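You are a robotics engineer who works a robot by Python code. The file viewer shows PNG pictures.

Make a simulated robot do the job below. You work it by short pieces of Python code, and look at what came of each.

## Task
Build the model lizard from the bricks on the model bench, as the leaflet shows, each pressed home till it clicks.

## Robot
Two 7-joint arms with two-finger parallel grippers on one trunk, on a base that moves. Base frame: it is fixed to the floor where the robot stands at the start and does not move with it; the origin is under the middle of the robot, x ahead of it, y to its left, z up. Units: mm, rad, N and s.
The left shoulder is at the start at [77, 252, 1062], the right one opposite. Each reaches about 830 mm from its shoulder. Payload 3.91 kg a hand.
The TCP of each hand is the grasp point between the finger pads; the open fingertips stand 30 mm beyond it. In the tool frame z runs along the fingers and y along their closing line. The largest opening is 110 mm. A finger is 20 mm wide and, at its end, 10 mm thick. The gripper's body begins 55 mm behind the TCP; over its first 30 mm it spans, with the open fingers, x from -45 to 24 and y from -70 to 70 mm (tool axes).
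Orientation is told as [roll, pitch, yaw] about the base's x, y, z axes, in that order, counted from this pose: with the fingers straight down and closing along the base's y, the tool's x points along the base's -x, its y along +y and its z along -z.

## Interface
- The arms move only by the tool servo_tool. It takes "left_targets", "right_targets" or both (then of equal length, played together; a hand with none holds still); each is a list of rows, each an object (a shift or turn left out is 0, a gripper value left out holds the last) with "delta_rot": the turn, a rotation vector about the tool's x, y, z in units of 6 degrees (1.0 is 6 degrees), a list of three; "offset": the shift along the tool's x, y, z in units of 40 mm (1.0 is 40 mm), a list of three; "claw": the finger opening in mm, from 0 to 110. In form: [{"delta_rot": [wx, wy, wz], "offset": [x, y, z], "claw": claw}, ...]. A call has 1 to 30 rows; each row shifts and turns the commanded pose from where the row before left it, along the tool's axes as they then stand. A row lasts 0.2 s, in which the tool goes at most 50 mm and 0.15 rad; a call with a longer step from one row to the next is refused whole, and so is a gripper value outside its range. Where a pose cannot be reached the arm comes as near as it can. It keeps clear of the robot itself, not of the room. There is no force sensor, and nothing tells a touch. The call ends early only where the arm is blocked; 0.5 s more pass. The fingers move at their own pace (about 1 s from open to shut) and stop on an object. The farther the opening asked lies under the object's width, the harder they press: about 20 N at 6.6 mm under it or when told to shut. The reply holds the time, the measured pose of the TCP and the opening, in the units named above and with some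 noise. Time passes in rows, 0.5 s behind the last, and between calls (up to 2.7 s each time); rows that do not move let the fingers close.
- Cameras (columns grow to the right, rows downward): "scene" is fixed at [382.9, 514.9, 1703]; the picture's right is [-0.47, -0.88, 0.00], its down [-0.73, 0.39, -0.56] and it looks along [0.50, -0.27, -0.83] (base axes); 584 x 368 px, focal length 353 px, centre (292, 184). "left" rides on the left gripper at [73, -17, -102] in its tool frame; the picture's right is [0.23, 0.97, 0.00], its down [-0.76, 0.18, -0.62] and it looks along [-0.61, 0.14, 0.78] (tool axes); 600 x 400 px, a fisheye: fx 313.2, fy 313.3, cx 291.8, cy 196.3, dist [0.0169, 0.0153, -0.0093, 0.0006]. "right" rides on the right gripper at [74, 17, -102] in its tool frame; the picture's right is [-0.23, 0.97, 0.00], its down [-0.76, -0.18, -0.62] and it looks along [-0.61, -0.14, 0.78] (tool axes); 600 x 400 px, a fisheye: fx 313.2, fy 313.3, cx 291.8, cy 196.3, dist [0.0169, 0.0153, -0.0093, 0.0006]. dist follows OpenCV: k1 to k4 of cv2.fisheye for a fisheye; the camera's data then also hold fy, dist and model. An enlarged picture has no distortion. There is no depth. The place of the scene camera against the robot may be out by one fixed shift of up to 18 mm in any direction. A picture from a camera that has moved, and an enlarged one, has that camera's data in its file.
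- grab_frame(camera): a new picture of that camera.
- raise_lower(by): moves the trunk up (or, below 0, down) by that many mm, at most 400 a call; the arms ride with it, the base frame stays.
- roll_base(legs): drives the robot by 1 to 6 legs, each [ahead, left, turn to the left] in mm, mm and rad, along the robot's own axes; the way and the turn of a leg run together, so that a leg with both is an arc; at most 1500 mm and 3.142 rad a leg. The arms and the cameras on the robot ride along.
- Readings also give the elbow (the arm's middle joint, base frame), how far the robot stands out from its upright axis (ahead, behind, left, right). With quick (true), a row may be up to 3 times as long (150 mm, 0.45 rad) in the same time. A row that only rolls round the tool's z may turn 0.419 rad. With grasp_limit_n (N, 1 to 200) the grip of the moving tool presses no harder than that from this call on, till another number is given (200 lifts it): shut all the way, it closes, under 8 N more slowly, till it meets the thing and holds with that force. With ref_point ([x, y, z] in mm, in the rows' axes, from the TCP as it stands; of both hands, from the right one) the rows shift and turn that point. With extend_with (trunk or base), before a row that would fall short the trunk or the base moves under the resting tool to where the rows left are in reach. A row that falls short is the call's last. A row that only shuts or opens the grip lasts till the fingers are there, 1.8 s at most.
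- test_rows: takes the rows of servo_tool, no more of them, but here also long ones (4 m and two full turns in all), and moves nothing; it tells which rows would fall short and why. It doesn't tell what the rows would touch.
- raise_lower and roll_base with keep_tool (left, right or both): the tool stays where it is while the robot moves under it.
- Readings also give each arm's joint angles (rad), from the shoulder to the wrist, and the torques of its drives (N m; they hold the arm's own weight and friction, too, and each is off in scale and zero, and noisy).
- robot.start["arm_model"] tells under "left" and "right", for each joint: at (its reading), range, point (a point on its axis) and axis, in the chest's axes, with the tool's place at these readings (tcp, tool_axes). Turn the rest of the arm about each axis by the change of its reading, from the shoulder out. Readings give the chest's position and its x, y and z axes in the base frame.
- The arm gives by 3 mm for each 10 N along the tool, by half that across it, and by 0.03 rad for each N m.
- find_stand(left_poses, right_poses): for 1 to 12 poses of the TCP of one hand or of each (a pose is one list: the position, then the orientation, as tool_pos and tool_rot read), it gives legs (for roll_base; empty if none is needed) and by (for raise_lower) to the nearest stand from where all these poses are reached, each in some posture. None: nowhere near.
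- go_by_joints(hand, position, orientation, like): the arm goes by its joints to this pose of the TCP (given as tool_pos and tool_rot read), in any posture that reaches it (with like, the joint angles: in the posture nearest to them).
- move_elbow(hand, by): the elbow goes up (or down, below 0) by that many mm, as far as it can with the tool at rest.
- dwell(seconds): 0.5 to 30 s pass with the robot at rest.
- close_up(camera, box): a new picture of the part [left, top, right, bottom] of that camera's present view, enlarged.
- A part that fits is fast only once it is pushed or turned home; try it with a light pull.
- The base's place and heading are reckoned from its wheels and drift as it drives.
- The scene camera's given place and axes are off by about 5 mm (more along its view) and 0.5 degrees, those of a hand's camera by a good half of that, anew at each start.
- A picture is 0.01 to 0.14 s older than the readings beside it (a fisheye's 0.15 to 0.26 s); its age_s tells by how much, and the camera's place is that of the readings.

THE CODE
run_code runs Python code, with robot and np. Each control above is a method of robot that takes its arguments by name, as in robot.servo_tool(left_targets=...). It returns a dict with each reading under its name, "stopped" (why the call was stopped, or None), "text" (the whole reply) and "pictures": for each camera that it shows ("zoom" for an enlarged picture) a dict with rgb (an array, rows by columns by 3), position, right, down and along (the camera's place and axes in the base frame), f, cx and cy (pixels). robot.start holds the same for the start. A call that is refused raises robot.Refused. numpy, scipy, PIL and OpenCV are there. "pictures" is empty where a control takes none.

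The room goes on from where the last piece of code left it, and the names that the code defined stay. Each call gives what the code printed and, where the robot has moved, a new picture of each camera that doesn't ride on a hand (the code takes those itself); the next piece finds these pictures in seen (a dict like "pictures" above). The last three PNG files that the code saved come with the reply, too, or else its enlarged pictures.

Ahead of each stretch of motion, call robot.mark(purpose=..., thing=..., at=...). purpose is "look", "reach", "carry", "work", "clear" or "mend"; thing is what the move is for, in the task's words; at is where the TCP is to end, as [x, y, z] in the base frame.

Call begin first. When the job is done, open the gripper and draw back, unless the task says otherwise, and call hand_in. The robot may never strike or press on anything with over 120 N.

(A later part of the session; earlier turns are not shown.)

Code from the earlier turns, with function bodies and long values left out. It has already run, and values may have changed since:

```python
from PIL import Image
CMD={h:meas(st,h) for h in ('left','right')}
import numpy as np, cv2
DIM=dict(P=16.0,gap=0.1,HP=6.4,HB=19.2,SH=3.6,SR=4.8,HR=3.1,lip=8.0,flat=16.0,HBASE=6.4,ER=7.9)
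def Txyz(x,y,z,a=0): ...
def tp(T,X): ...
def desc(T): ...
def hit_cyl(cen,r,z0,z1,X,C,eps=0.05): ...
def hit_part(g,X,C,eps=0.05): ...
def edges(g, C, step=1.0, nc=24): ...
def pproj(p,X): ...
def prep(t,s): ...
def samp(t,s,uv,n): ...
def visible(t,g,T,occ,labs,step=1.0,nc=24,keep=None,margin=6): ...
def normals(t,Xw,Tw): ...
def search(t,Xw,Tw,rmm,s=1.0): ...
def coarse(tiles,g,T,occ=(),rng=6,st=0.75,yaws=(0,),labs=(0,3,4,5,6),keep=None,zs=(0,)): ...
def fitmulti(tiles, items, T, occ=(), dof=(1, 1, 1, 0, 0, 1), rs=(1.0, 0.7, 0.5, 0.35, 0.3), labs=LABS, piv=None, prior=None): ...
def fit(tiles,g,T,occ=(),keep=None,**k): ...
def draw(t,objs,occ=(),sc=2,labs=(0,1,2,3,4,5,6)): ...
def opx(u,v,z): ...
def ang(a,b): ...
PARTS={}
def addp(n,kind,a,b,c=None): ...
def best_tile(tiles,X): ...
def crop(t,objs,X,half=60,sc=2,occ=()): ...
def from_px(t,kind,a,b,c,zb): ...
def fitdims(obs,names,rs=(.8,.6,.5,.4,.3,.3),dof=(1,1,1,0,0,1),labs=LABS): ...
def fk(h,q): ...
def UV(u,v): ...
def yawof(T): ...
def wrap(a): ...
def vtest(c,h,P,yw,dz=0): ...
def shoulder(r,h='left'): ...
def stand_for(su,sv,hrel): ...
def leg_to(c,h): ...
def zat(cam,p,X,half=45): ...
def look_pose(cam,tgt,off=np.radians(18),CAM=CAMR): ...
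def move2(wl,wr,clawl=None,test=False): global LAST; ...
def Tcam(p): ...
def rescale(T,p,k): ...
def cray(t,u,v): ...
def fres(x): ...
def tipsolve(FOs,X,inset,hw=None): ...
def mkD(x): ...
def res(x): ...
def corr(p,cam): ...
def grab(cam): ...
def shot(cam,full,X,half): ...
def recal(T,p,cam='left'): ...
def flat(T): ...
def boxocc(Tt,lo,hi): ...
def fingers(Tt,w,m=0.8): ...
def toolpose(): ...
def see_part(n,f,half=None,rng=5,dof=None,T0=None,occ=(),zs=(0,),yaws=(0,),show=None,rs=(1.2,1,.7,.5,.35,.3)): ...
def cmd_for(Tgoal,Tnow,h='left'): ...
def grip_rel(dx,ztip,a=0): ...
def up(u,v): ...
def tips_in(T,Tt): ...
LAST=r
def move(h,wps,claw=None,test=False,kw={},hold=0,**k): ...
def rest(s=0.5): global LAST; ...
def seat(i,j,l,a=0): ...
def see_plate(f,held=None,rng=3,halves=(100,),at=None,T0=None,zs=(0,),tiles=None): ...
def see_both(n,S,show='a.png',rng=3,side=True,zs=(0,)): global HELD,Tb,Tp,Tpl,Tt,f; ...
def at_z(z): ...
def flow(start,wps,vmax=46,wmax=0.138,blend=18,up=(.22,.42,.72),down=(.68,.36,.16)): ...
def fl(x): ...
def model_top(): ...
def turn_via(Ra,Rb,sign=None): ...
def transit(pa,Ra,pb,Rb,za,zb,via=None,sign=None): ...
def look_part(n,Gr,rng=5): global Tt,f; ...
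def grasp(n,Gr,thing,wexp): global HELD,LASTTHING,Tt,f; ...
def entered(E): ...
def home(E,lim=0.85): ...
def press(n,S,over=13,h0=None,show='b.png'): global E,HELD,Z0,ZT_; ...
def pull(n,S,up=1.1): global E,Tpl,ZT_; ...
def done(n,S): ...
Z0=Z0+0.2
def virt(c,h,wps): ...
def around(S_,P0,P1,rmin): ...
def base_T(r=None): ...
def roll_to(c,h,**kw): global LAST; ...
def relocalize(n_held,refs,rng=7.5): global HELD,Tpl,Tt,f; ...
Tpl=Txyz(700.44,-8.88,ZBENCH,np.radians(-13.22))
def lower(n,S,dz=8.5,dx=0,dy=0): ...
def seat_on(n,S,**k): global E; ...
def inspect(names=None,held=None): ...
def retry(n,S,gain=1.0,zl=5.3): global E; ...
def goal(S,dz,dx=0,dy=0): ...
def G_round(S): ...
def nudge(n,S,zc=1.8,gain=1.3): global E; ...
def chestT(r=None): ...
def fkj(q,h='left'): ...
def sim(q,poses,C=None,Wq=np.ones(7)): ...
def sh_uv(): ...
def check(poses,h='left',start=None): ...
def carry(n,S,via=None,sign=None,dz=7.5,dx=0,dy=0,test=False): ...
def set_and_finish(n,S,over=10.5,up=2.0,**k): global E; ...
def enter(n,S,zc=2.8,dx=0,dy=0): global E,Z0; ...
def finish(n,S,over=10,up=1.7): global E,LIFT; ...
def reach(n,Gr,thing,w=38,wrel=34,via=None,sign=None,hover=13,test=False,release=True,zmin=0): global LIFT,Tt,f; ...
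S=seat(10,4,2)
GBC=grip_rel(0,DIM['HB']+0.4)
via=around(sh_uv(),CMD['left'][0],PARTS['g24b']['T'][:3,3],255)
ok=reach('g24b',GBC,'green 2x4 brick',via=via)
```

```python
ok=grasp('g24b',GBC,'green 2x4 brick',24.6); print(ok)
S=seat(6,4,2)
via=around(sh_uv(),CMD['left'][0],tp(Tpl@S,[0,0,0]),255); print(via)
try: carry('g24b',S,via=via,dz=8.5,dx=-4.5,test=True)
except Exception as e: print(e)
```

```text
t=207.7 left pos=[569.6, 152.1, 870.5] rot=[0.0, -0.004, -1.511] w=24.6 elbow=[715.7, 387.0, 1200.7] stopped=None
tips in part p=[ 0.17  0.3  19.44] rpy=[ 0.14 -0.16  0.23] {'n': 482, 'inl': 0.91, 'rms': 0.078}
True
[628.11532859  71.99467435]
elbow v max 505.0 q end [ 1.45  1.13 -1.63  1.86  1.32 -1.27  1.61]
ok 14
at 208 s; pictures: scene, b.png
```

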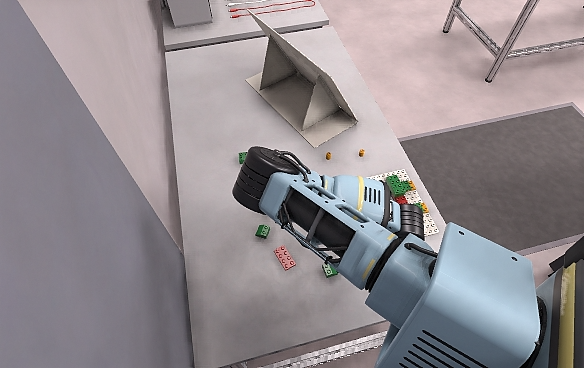

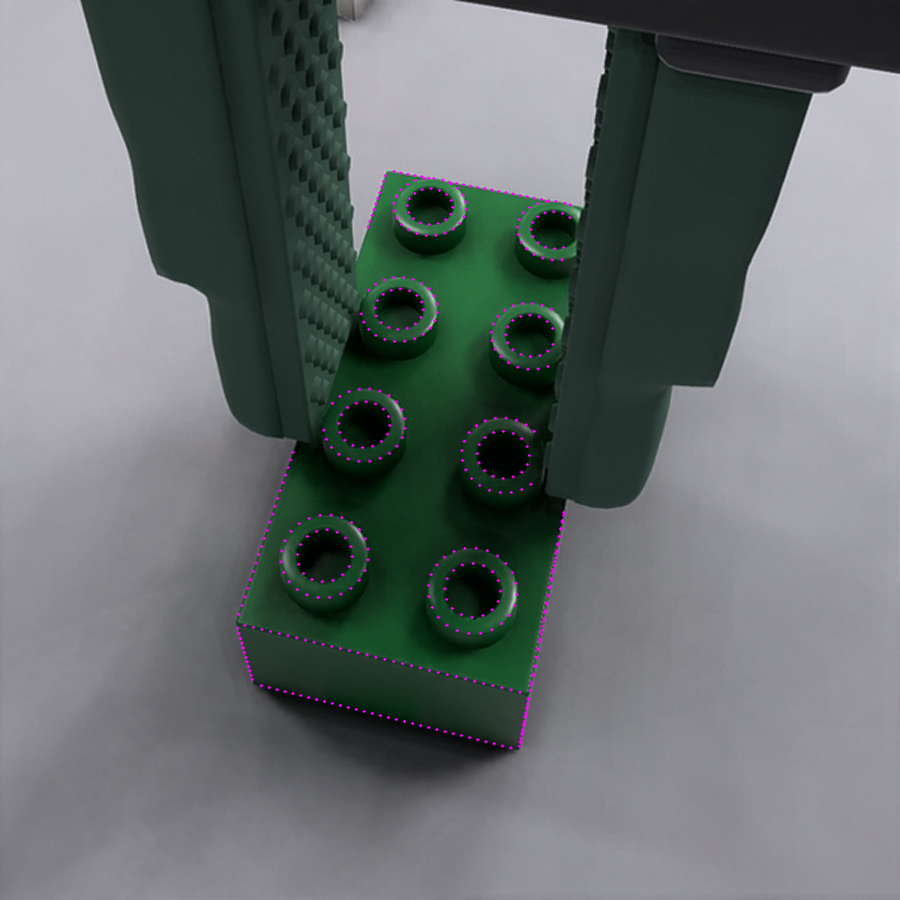

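```python
E=carry('g24b',S,via=via,dz=8.5,dx=-4.5)
```

```text
elbow v max 505.0 q end [ 1.45  1.13 -1.63  1.86  1.32 -1.27  1.61]
t=211.0 left pos=[682.8, -4.4, 898.3] rot=[-0.001, -0.008, -0.233] w=24.6 elbow=[729.1, 286.7, 1189.0] stopped=None
q [1.487, 1.133, -1.677, 1.873, 1.323, -1.255, 1.614]
plate p=[700.9   -9.89 822.37] rpy=[ -0.16   0.2  -13.29] {'n': 2082, 'inl': 0.9, 'rms': 0.081}
tips in part p=[ 0.46  0.32 18.98] rpy=[ 0.43 -0.08  0.26] {'n': 482, 'inl': 0.92, 'rms': 0.093}
PART vs SEAT p=[-4.36  1.58  8.42] rpy=[-0.42 -0.37 -0.32]
at 211 s; pictures: scene, a.png
```

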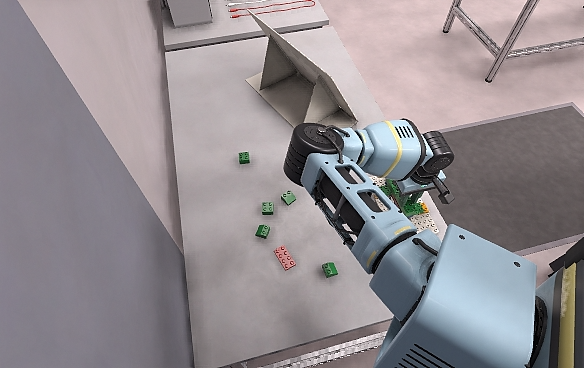

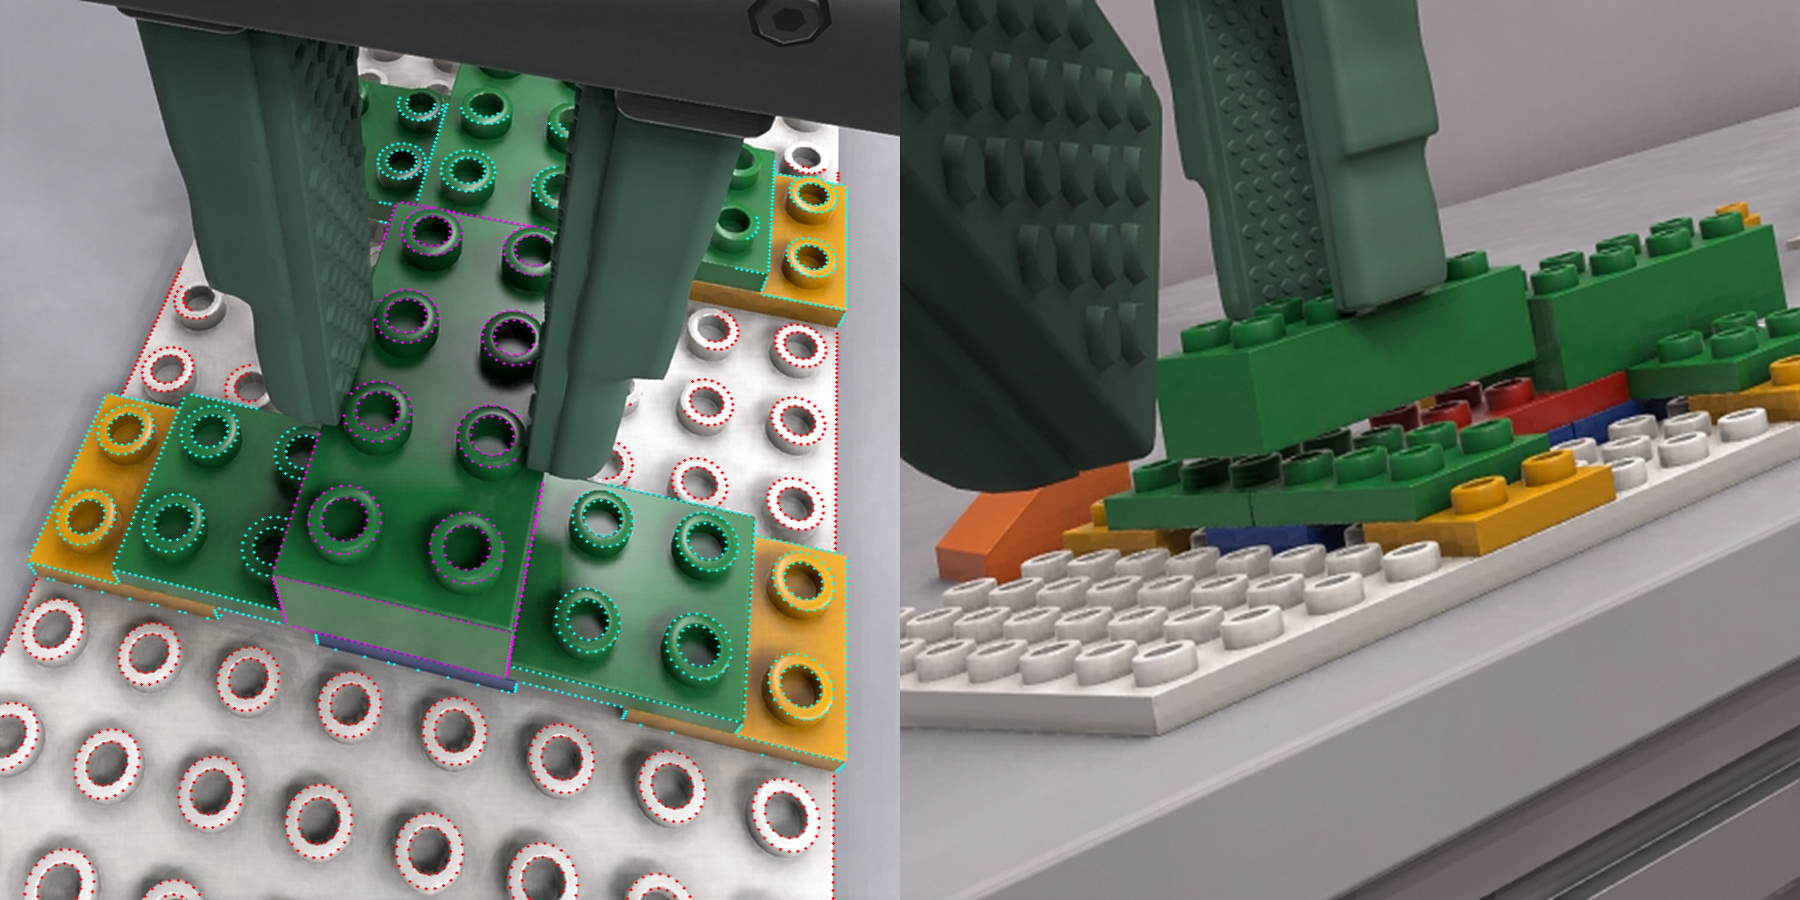

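```python
ok=set_and_finish('g24b',S,over=13,up=1.6); print(ok)
```

```text
t=212.1 left pos=[684.6, -7.3, 895.9] rot=[0.001, 0.001, -0.225] w=24.6 elbow=[730.4, 280.6, 1187.7] stopped=None
plate p=[701.06 -10.28 822.77] rpy=[ -0.15   0.11 -13.37] {'n': 2143, 'inl': 0.9, 'rms': 0.082}
tips in part p=[ 0.47  0.34 18.99] rpy=[ 0.42 -0.18  0.27] {'n': 483, 'inl': 0.9, 'rms': 0.083}
PART vs SEAT p=[-0.17 -0.95  7.32] rpy=[-0.29  0.24  0.16]
t=213.3 left pos=[686.9, -7.1, 894.0] rot=[0.0, -0.002, -0.225] w=24.6 elbow=[730.5, 281.0, 1184.7] stopped=None
plate p=[701.43 -10.29 823.06] rpy=[ -0.04   0.16 -13.41] {'n': 2107, 'inl': 0.9, 'rms': 0.081}
tips in part p=[ 0.51  0.31 18.82] rpy=[0.42 0.05 0.26] {'n': 483, 'inl': 0.91, 'rms': 0.082}
PART vs SEAT p=[0.27 0.58 4.7 ] rpy=[-0.4  -0.2   0.22]
entered False
False
at 214 s; pictures: scene, a.png
```

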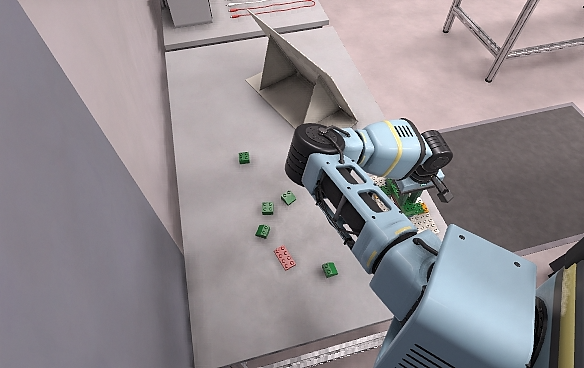

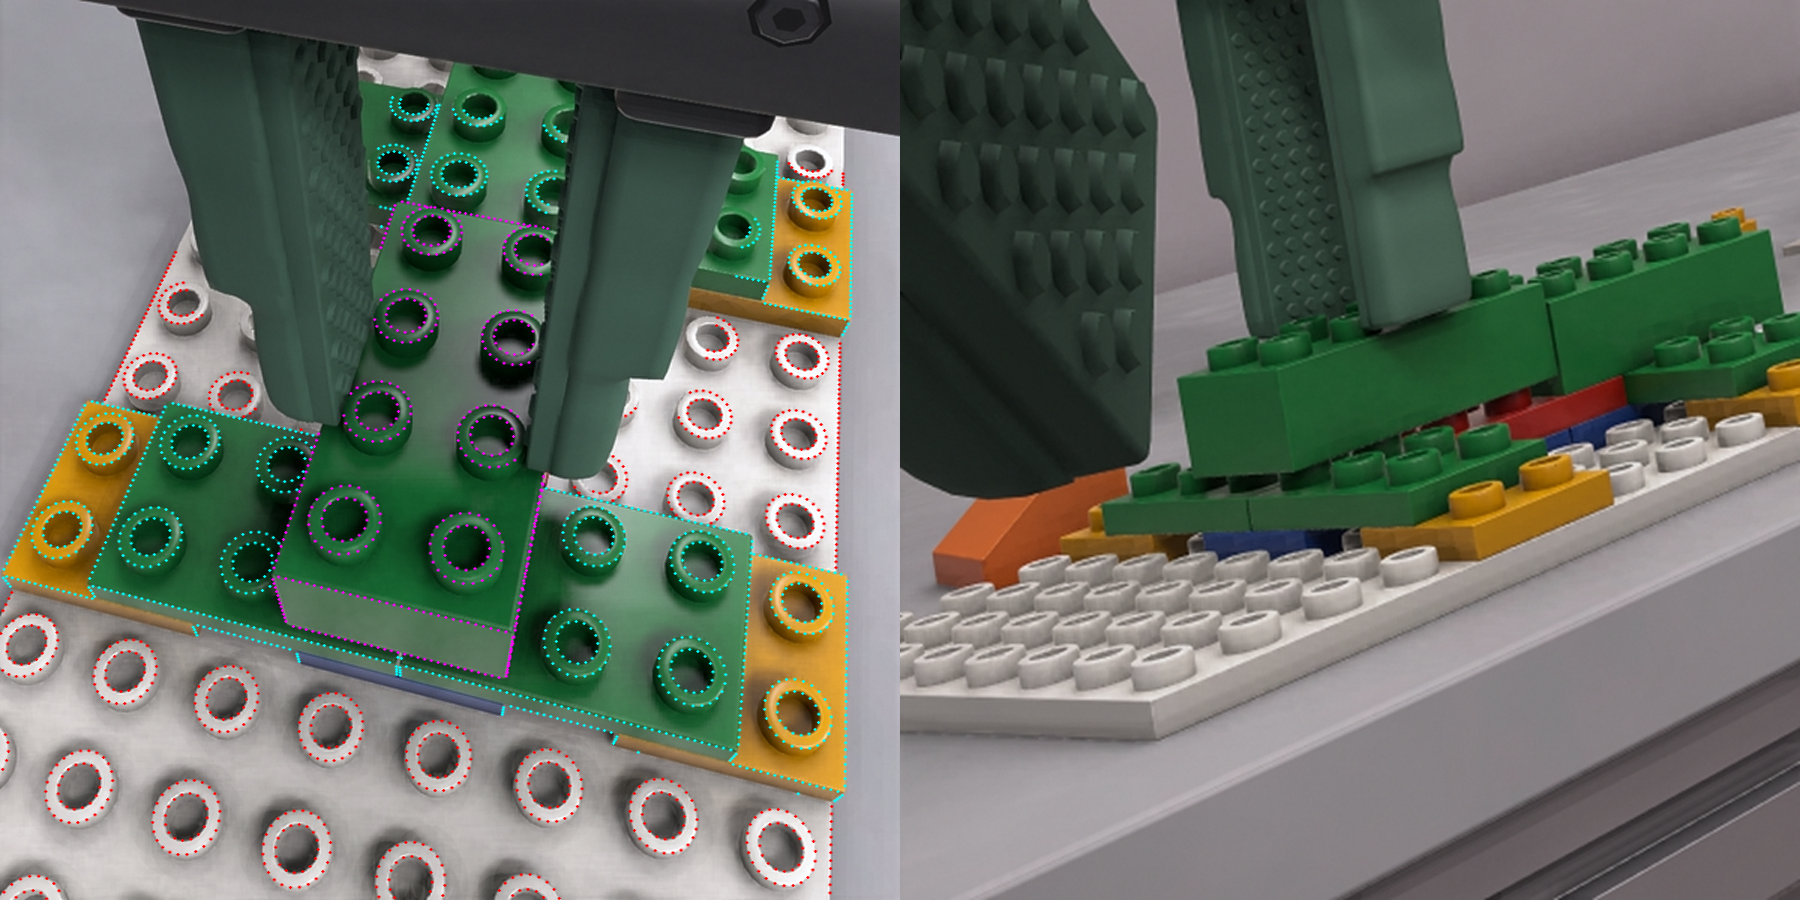

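```python
ok=nudge('g24b',S,zc=2.2,gain=1.1)
if ok: ok=finish('g24b',S,over=13,up=1.6)
print(ok)
```

```text
t=214.5 left pos=[686.6, -6.8, 893.0] rot=[0.0, -0.002, -0.226] w=24.6 elbow=[734.7, 281.9, 1186.7] stopped=None
plate p=[701.61  -9.53 823.64] rpy=[ 1.000e-02  4.000e-02 -1.324e+01] {'n': 2077, 'inl': 0.9, 'rms': 0.08}
tips in part p=[ 0.48  0.32 18.92] rpy=[0.43 0.07 0.24] {'n': 482, 'inl': 0.91, 'rms': 0.085}
PART vs SEAT p=[-0.06 -0.08  3.86] rpy=[-0.28 -0.14  0.  ]
entered True
t=216.1 left pos=[685.5, -7.8, 887.7] rot=[0.0, -0.003, -0.225] w=24.7 elbow=[730.9, 277.1, 1187.4] stopped=None
plate p=[701.09 -10.23 823.08] rpy=[ -0.07   0.08 -13.28] {'n': 1939, 'inl': 0.91, 'rms': 0.081}
tips in part p=[ 0.82  0.34 17.18] rpy=[ 0.17 -0.6   0.31] {'n': 484, 'inl': 0.89, 'rms': 0.078}
PART vs SEAT p=[-0.51 -0.12  0.93] rpy=[0.02 0.42 0.01]
torques [5.33, 0.61, 1.75, -1.31, -0.43, 1.5, 0.17]
False
at 217 s; pictures: scene, a.png, b.png
```

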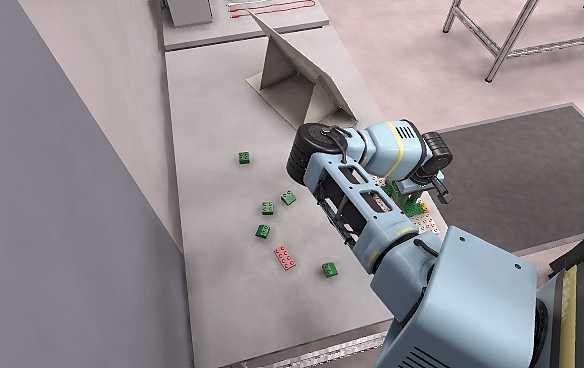

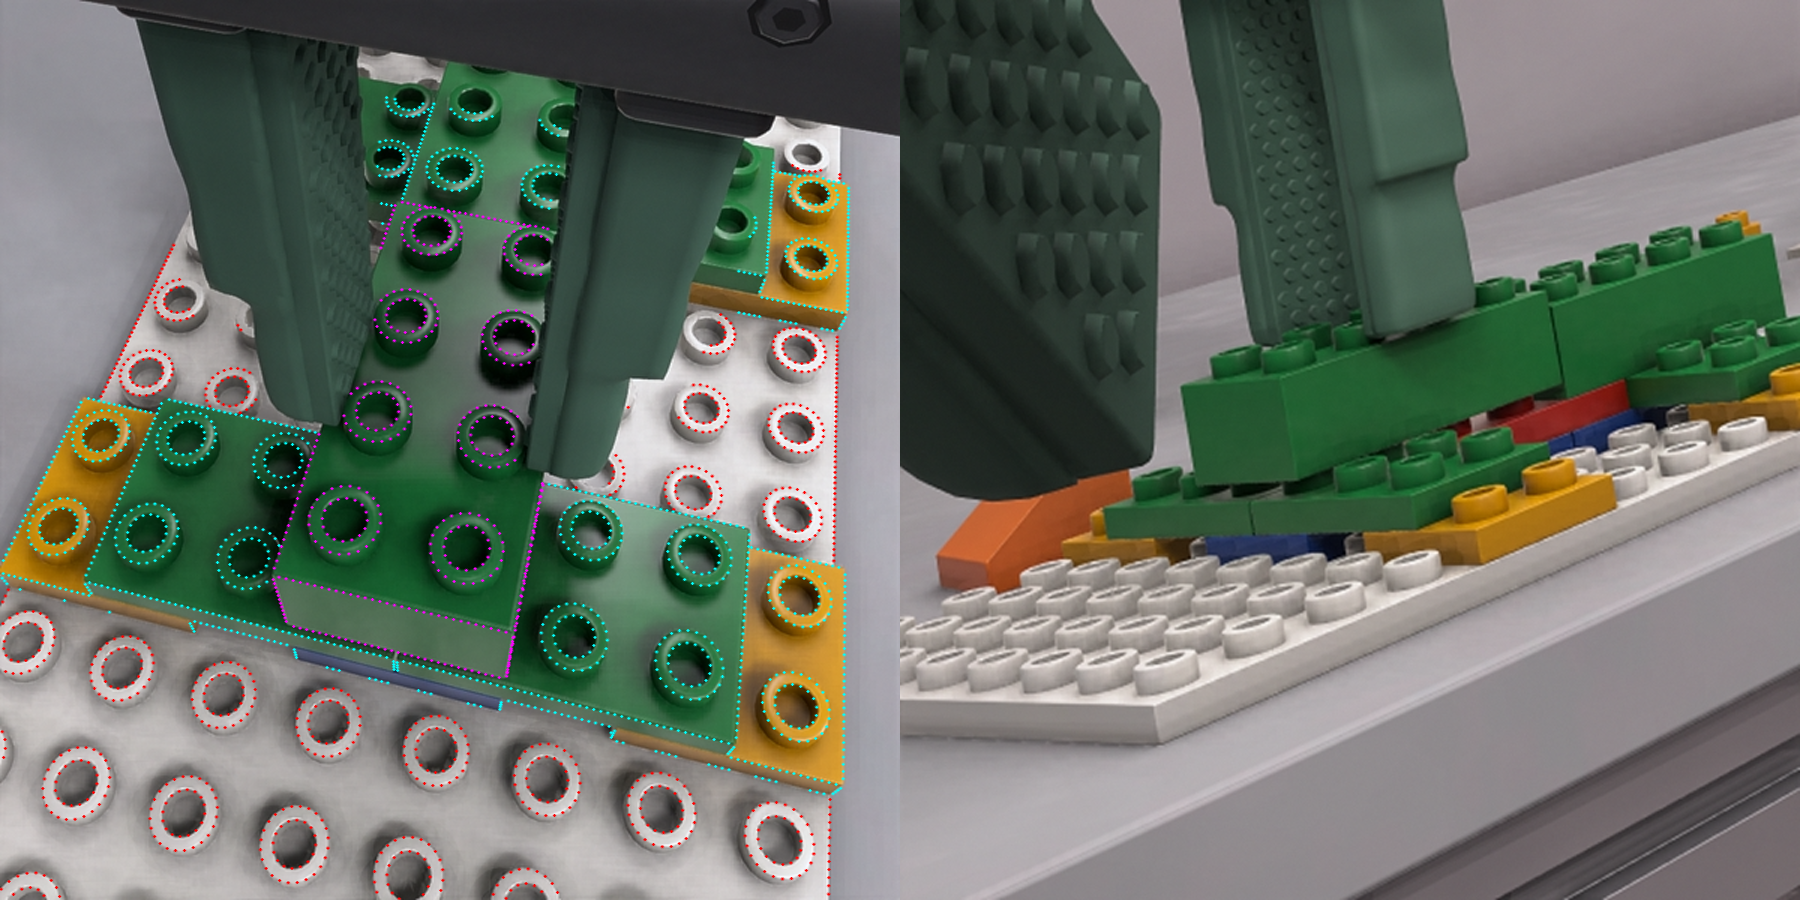

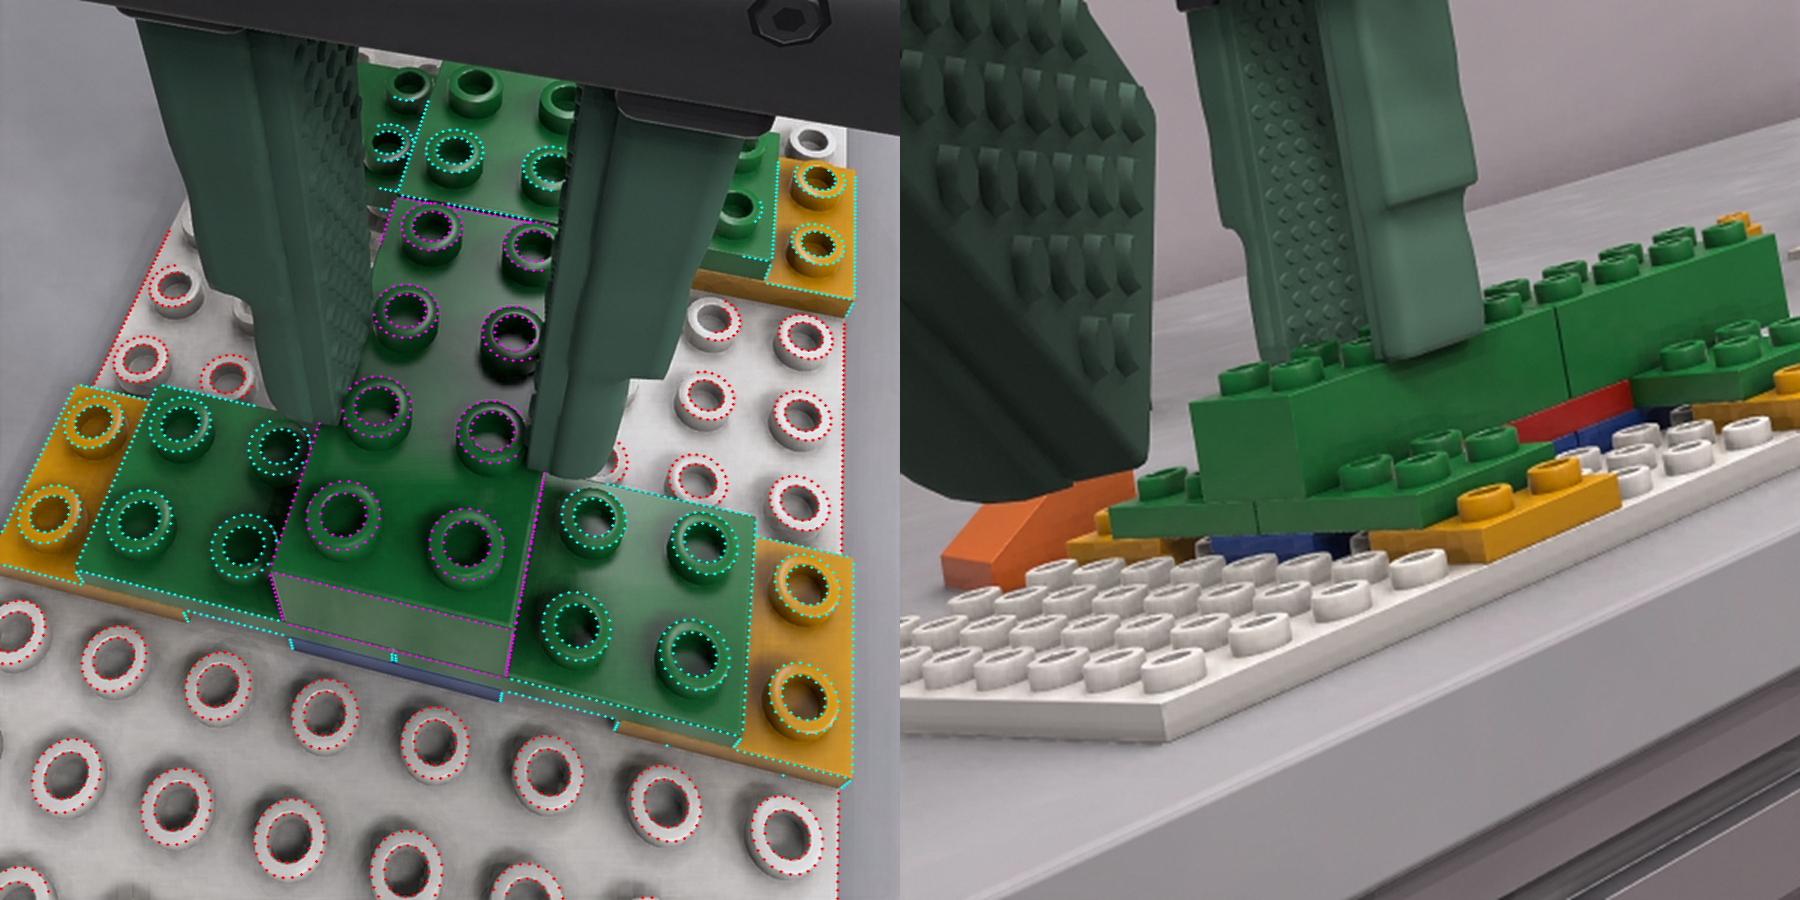

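```python
for k in range(3):
    E=see_both('g24b',S,rng=1.0,show=None)
fr=grab('right'); t=shot('right',fr,tp(Tb@S,[0,-16,8]),24)
Image.fromarray(cv2.resize(np.asarray(t['rgb'])[::-1,::-1],(1200,1200),interpolation=cv2.INTER_CUBIC)).save('a.png')
print(Z0, CMD['left'][0], LAST['left_tool_pos'])
```

```text
plate p=[701.09 -10.23 823.08] rpy=[ -0.07   0.08 -13.28] {'n': 1940, 'inl': 0.91, 'rms': 0.08}
tips in part p=[ 0.8   0.35 17.25] rpy=[ 0.18 -0.62  0.32] {'n': 483, 'inl': 0.88, 'rms': 0.078}
PART vs SEAT p=[-0.5  -0.13  0.86] rpy=[ 0.01  0.44 -0.01]
plate p=[701.09 -10.23 823.08] rpy=[ -0.07   0.08 -13.28] {'n': 1939, 'inl': 0.91, 'rms': 0.081}
tips in part p=[ 0.82  0.32 17.19] rpy=[ 0.2  -0.6   0.29] {'n': 484, 'inl': 0.89, 'rms': 0.077}
PART vs SEAT p=[-0.5  -0.1   0.92] rpy=[0.   0.41 0.02]
plate p=[701.09 -10.23 823.08] rpy=[ -0.07   0.08 -13.28] {'n': 1940, 'inl': 0.91, 'rms': 0.08}
tips in part p=[ 0.81  0.35 17.25] rpy=[ 0.19 -0.62  0.32] {'n': 483, 'inl': 0.88, 'rms': 0.077}
PART vs SEAT p=[-0.5  -0.13  0.86] rpy=[ 0.01  0.44 -0.01]
887.2535193533846 [685.14896598  -8.8912622  875.99605236] [685.5, -7.8, 887.6]
at 217 s; pictures: a.png
```

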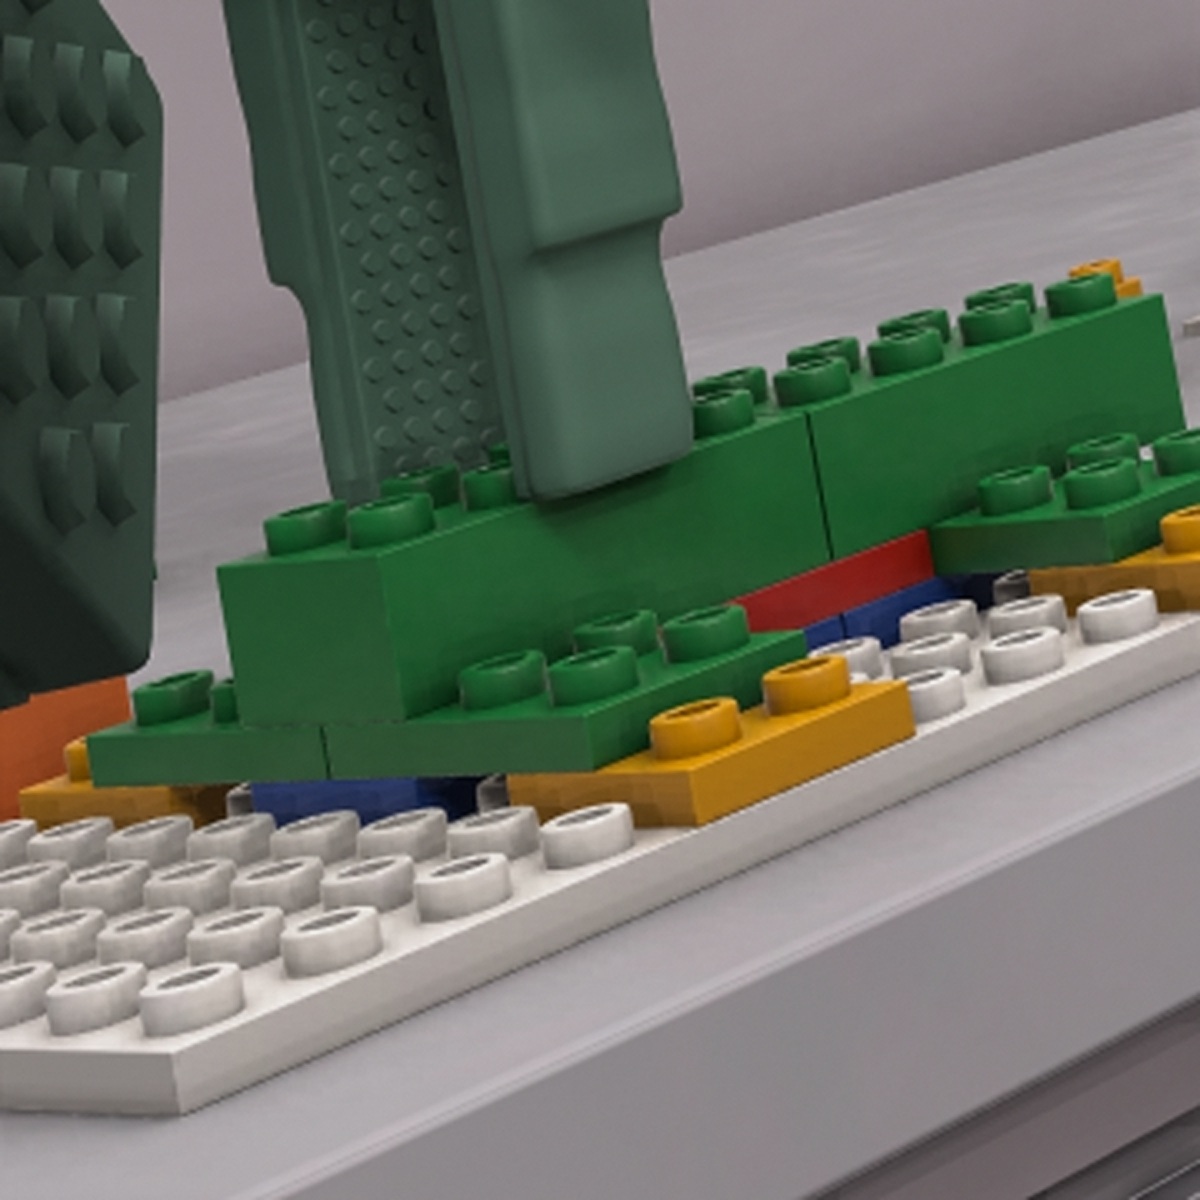

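```python
z0=Tb[2,3]; r0=LAST['left_tool_pos'][2]
E=pull('g24b',S,up=2.0); LIFT=0.5*(Tb[2,3]-z0+LAST['left_tool_pos'][2]-r0); print('lift',LIFT, home(E))
fr=grab('right'); t=shot('right',fr,tp(Tb@S,[0,-16,8]),24)
Image.fromarray(cv2.resize(np.asarray(t['rgb'])[::-1,::-1],(1200,1200),interpolation=cv2.INTER_CUBIC)).save('b.png')
```

```text
t=217.5 left pos=[686.0, -8.0, 887.9] rot=[0.0, -0.002, -0.226] w=24.6 elbow=[729.5, 275.4, 1186.3] stopped=None
plate p=[702.18 -10.44 822.99] rpy=[ -0.1    0.23 -13.18] {'n': 1940, 'inl': 0.91, 'rms': 0.081}
tips in part p=[ 0.83  0.35 17.17] rpy=[ 0.21 -0.61  0.31] {'n': 483, 'inl': 0.9, 'rms': 0.078}
PART vs SEAT p=[-0.52 -0.1   0.96] rpy=[-0.03  0.44 -0.  ]
lift 0.15123783250271572 False
at 218 s; pictures: scene, a.png, b.png
```

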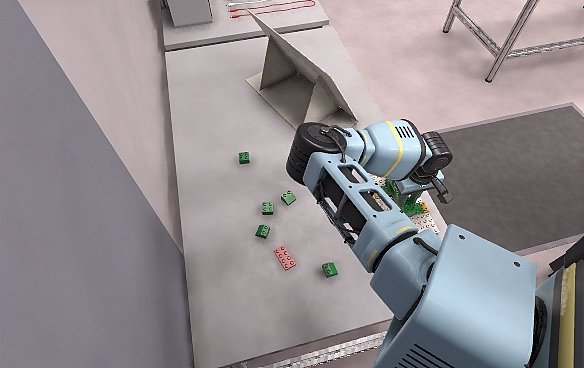

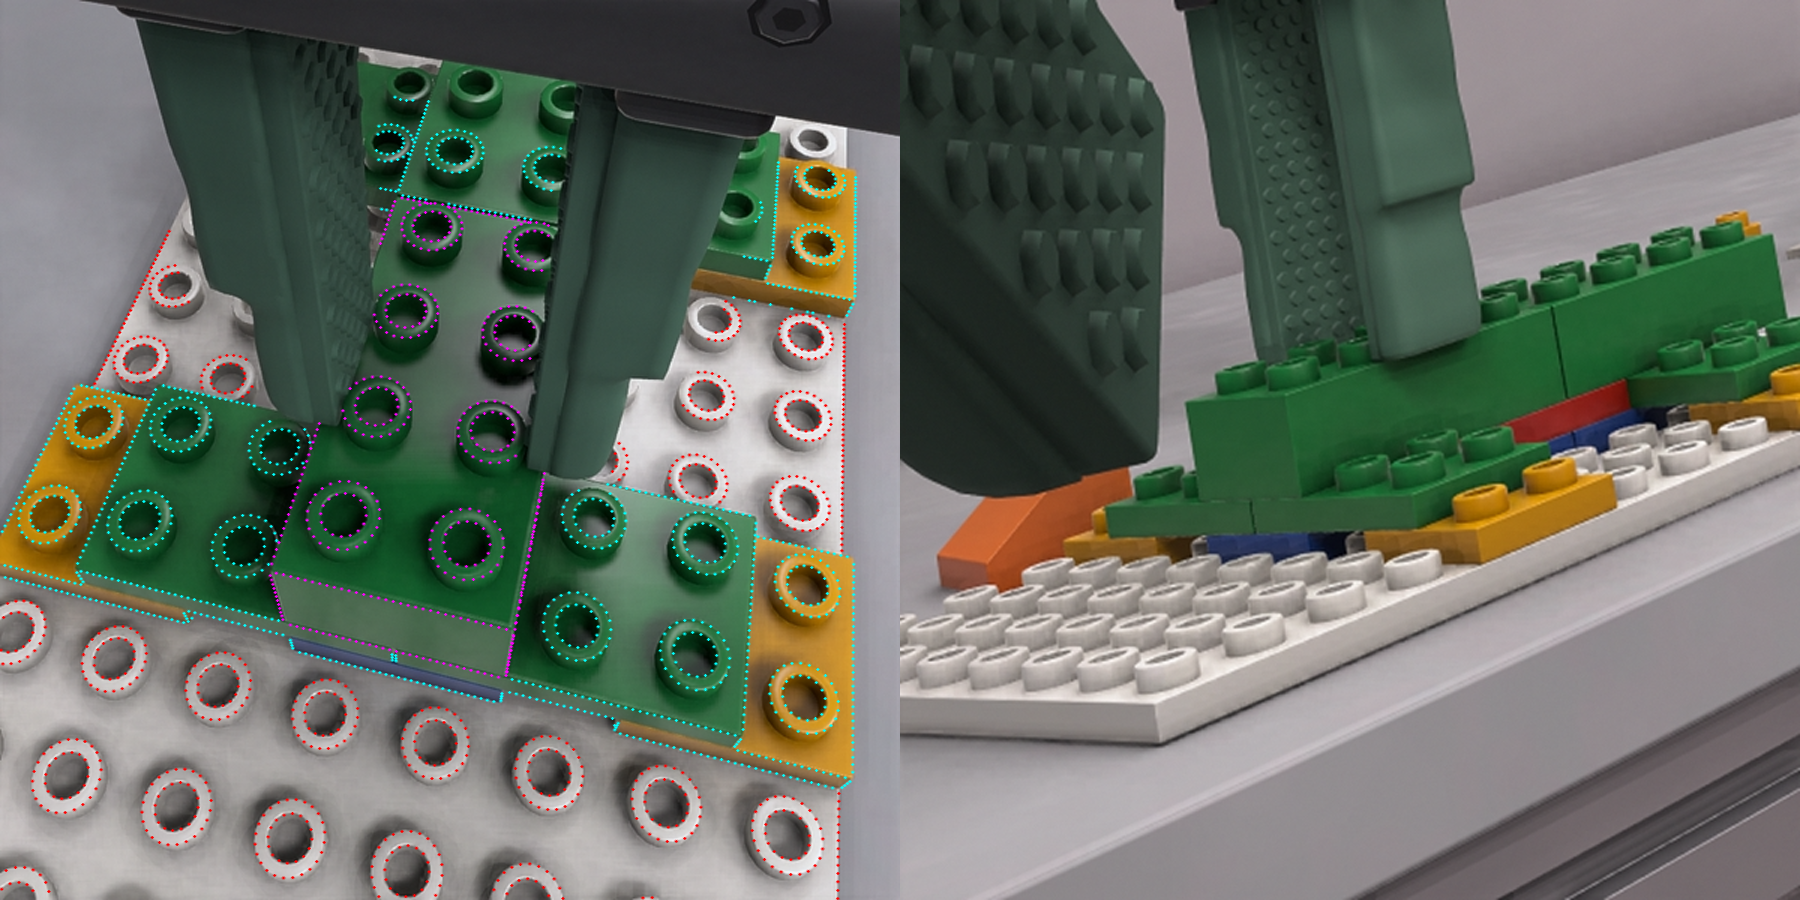

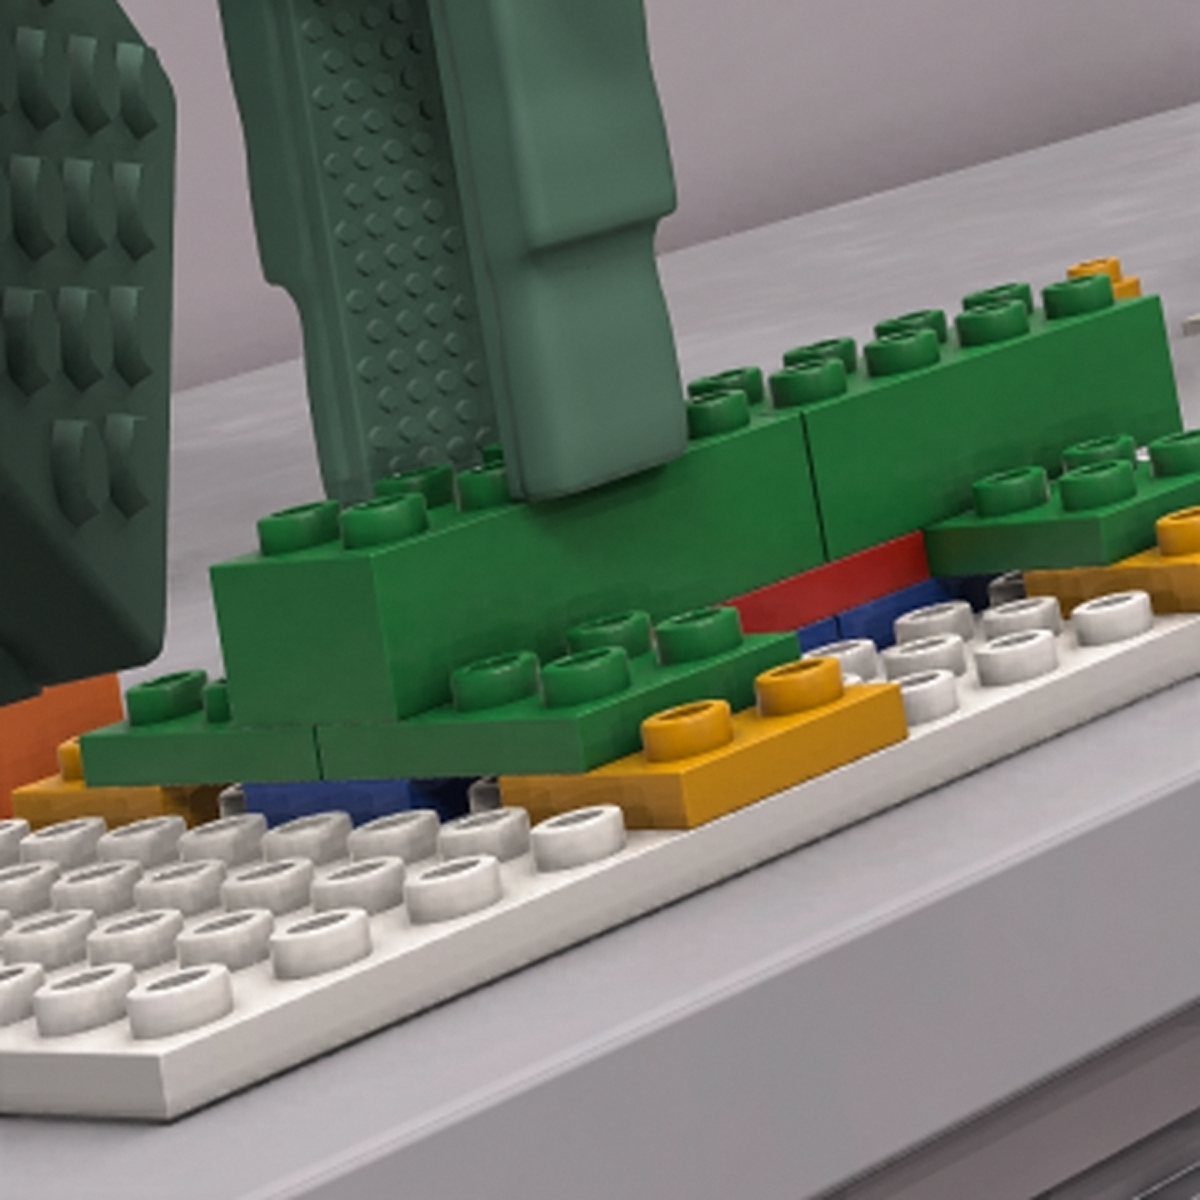

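```python
done('g24b',S); LIFT=0.5
import os as _os
print(sorted(_os.listdir('.')))
for n in ('g22a','gs1','gs2','gs3','os','red24','g22b','eye1','eye2'): print(n,desc(PARTS[n]['T']), round(float(np.linalg.norm(shoulder(LAST)[:2]-PARTS[n]['T'][:2,3]))))
via=around(sh_uv(),CMD['left'][0],PARTS['g22a']['T'][:3,3],255); print(via)
try: reach('g22a',GBC,'green 2x2 brick',via=via,test=True)
except Exception as e: print(e)
```

```text
['.link', '.mark', '.new', '.shown', 'a.png', 'b.png', 'c.png', 'c2.png', 'd.png', 'l.png', 'leaf.png', 'now.json', 'o.png', 'pics', 'printed.txt', 'r.png', 's.png', 'vis.py', 'z.png']
g22a p=[869.38 334.3  821.3 ] rpy=[  0.     0.   -26.73] 471
gs1 p=[873.27 265.41 820.88] rpy=[ 0.    0.   13.28] 472
gs2 p=[812.12 378.29 821.41] rpy=[   0.      0.   -136.38] 422
gs3 p=[629.83 273.5  821.5 ] rpy=[ 0.    0.   80.79] 229
os p=[706.39 107.49 821.33] rpy=[  0.     0.   -25.21] 351
red24 p=[717.19 359.88 821.92] rpy=[0.   0.   2.51] 325
g22b p=[1070.45  318.65  820.81] rpy=[  0.     0.   -20.71] 670
eye1 p=[951.77  81.97 819.35] rpy=[0.   0.   0.05] 586
eye2 p=[910.76 -17.58 820.38] rpy=[0.   0.   0.05] 591
[777.2639248  162.70528247]
elbow v max 586.0 q end [ 1.45  1.8  -1.87  1.55  1.68 -0.95  0.29]
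ok 13
at 218 s; pictures: scene
```

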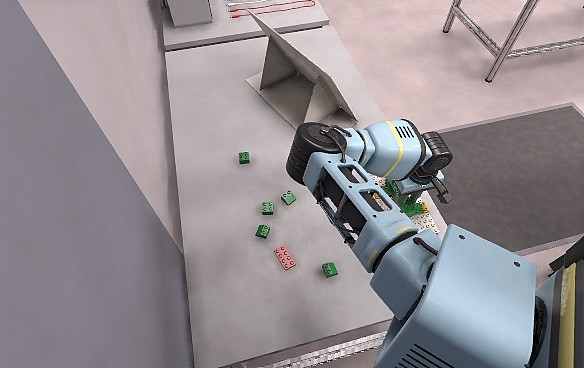

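View leaf.png

```text
The path leaf.png is not an absolute path, it should start with `/`. Maybe you meant /leaf.png?
```

```python
print(_os.getcwd(), Image.open('leaf.png').size)
Image.open('leaf.png').save('c.png')
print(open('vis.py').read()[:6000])
```

```text
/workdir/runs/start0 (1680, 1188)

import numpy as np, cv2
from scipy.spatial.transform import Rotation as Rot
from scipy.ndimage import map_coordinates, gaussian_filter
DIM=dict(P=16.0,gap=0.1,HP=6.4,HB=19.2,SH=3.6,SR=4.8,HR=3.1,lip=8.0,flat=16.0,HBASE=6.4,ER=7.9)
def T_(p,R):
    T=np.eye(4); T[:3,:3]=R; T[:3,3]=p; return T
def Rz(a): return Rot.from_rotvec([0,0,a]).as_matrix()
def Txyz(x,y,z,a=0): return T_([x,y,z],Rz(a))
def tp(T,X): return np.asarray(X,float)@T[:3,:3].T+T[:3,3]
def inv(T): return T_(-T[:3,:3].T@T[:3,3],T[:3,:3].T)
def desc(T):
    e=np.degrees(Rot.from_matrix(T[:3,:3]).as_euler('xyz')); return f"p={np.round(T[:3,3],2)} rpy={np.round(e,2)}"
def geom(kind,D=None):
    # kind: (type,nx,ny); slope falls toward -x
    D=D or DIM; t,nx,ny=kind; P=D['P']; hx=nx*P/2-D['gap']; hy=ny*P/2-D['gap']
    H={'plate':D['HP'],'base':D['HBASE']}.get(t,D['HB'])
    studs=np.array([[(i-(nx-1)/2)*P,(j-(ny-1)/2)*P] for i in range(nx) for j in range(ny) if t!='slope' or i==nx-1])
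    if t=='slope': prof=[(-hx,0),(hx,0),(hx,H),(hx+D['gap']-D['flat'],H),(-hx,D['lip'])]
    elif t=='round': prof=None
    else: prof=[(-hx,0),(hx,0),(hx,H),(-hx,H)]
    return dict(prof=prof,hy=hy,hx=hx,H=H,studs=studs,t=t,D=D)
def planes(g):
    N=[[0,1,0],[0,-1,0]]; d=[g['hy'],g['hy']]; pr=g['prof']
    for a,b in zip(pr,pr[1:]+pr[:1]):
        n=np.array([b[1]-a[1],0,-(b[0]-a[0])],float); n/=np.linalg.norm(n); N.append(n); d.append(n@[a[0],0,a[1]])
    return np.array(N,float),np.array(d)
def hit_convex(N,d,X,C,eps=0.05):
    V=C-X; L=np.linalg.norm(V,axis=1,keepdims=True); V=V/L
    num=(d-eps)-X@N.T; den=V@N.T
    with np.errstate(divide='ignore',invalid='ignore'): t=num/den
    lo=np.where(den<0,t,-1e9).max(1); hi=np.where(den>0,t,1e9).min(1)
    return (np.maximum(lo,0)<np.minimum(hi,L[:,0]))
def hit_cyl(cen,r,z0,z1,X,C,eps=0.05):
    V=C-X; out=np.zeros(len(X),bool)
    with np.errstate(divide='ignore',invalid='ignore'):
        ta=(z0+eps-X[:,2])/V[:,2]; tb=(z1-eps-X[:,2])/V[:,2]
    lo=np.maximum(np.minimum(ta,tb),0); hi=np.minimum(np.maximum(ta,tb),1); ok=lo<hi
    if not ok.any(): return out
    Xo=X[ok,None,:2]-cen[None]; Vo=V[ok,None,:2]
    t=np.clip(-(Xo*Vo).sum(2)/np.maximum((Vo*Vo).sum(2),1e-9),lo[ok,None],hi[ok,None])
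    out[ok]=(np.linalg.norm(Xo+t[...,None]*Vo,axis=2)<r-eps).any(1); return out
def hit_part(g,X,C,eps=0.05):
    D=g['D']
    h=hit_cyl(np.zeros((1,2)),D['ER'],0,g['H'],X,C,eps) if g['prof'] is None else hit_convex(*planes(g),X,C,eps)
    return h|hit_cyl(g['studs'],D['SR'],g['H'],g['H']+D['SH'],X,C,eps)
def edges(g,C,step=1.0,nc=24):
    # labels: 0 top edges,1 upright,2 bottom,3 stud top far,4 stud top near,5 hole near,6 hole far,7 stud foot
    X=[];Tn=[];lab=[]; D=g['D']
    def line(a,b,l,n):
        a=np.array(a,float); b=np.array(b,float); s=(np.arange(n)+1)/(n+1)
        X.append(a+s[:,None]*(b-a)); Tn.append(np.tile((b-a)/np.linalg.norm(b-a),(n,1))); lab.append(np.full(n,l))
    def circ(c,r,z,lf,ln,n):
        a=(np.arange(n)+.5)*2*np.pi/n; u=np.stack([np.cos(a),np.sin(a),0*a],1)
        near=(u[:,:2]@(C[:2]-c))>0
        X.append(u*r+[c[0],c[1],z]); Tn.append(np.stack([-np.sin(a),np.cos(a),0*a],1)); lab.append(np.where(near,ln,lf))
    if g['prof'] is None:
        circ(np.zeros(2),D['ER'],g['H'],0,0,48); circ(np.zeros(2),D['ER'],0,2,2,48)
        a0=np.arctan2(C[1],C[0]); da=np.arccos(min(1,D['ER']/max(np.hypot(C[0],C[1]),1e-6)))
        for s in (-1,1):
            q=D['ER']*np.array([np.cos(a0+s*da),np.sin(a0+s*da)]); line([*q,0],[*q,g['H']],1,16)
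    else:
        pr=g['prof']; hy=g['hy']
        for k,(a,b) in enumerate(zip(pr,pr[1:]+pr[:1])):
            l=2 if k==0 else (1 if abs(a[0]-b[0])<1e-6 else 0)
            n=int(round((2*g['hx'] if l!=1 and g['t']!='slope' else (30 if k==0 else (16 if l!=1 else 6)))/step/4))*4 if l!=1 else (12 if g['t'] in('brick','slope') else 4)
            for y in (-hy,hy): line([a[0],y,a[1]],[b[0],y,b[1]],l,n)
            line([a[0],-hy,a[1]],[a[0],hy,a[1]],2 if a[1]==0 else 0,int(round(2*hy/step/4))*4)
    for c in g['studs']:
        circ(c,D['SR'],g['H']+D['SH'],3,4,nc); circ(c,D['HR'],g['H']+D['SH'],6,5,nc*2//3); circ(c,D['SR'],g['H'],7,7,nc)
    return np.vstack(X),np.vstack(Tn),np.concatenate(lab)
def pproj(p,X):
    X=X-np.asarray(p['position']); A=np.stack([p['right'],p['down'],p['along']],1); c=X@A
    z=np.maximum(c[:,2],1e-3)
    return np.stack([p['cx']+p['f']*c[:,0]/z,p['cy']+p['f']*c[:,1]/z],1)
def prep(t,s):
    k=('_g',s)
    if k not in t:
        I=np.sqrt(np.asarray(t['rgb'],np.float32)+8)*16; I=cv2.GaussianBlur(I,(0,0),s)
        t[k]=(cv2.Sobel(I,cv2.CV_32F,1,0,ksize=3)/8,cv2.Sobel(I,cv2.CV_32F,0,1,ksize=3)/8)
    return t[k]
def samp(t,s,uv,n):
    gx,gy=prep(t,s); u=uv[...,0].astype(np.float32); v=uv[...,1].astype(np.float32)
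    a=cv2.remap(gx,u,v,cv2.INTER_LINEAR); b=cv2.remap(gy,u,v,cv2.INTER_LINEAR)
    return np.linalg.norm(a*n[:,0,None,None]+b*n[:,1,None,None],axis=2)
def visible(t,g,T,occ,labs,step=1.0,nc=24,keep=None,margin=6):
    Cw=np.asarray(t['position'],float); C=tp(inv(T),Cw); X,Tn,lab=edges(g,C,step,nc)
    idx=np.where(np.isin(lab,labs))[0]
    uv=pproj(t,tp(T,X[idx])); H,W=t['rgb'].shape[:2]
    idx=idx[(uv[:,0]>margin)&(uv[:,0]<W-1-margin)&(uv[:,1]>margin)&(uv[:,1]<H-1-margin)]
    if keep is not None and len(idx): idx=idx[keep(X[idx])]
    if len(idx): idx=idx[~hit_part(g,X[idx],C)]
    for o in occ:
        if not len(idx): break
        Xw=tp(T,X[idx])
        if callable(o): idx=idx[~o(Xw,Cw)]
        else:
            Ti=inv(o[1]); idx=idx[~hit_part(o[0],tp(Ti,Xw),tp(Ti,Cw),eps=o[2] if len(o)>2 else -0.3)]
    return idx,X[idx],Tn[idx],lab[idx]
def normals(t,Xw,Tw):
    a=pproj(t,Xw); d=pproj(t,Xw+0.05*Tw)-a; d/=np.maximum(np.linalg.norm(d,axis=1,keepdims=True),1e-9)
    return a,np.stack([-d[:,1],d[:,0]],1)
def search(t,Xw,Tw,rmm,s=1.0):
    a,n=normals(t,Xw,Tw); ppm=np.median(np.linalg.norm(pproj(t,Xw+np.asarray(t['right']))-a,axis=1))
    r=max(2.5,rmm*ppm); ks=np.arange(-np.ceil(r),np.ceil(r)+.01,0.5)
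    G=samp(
at 218 s; pictures: c.png
```

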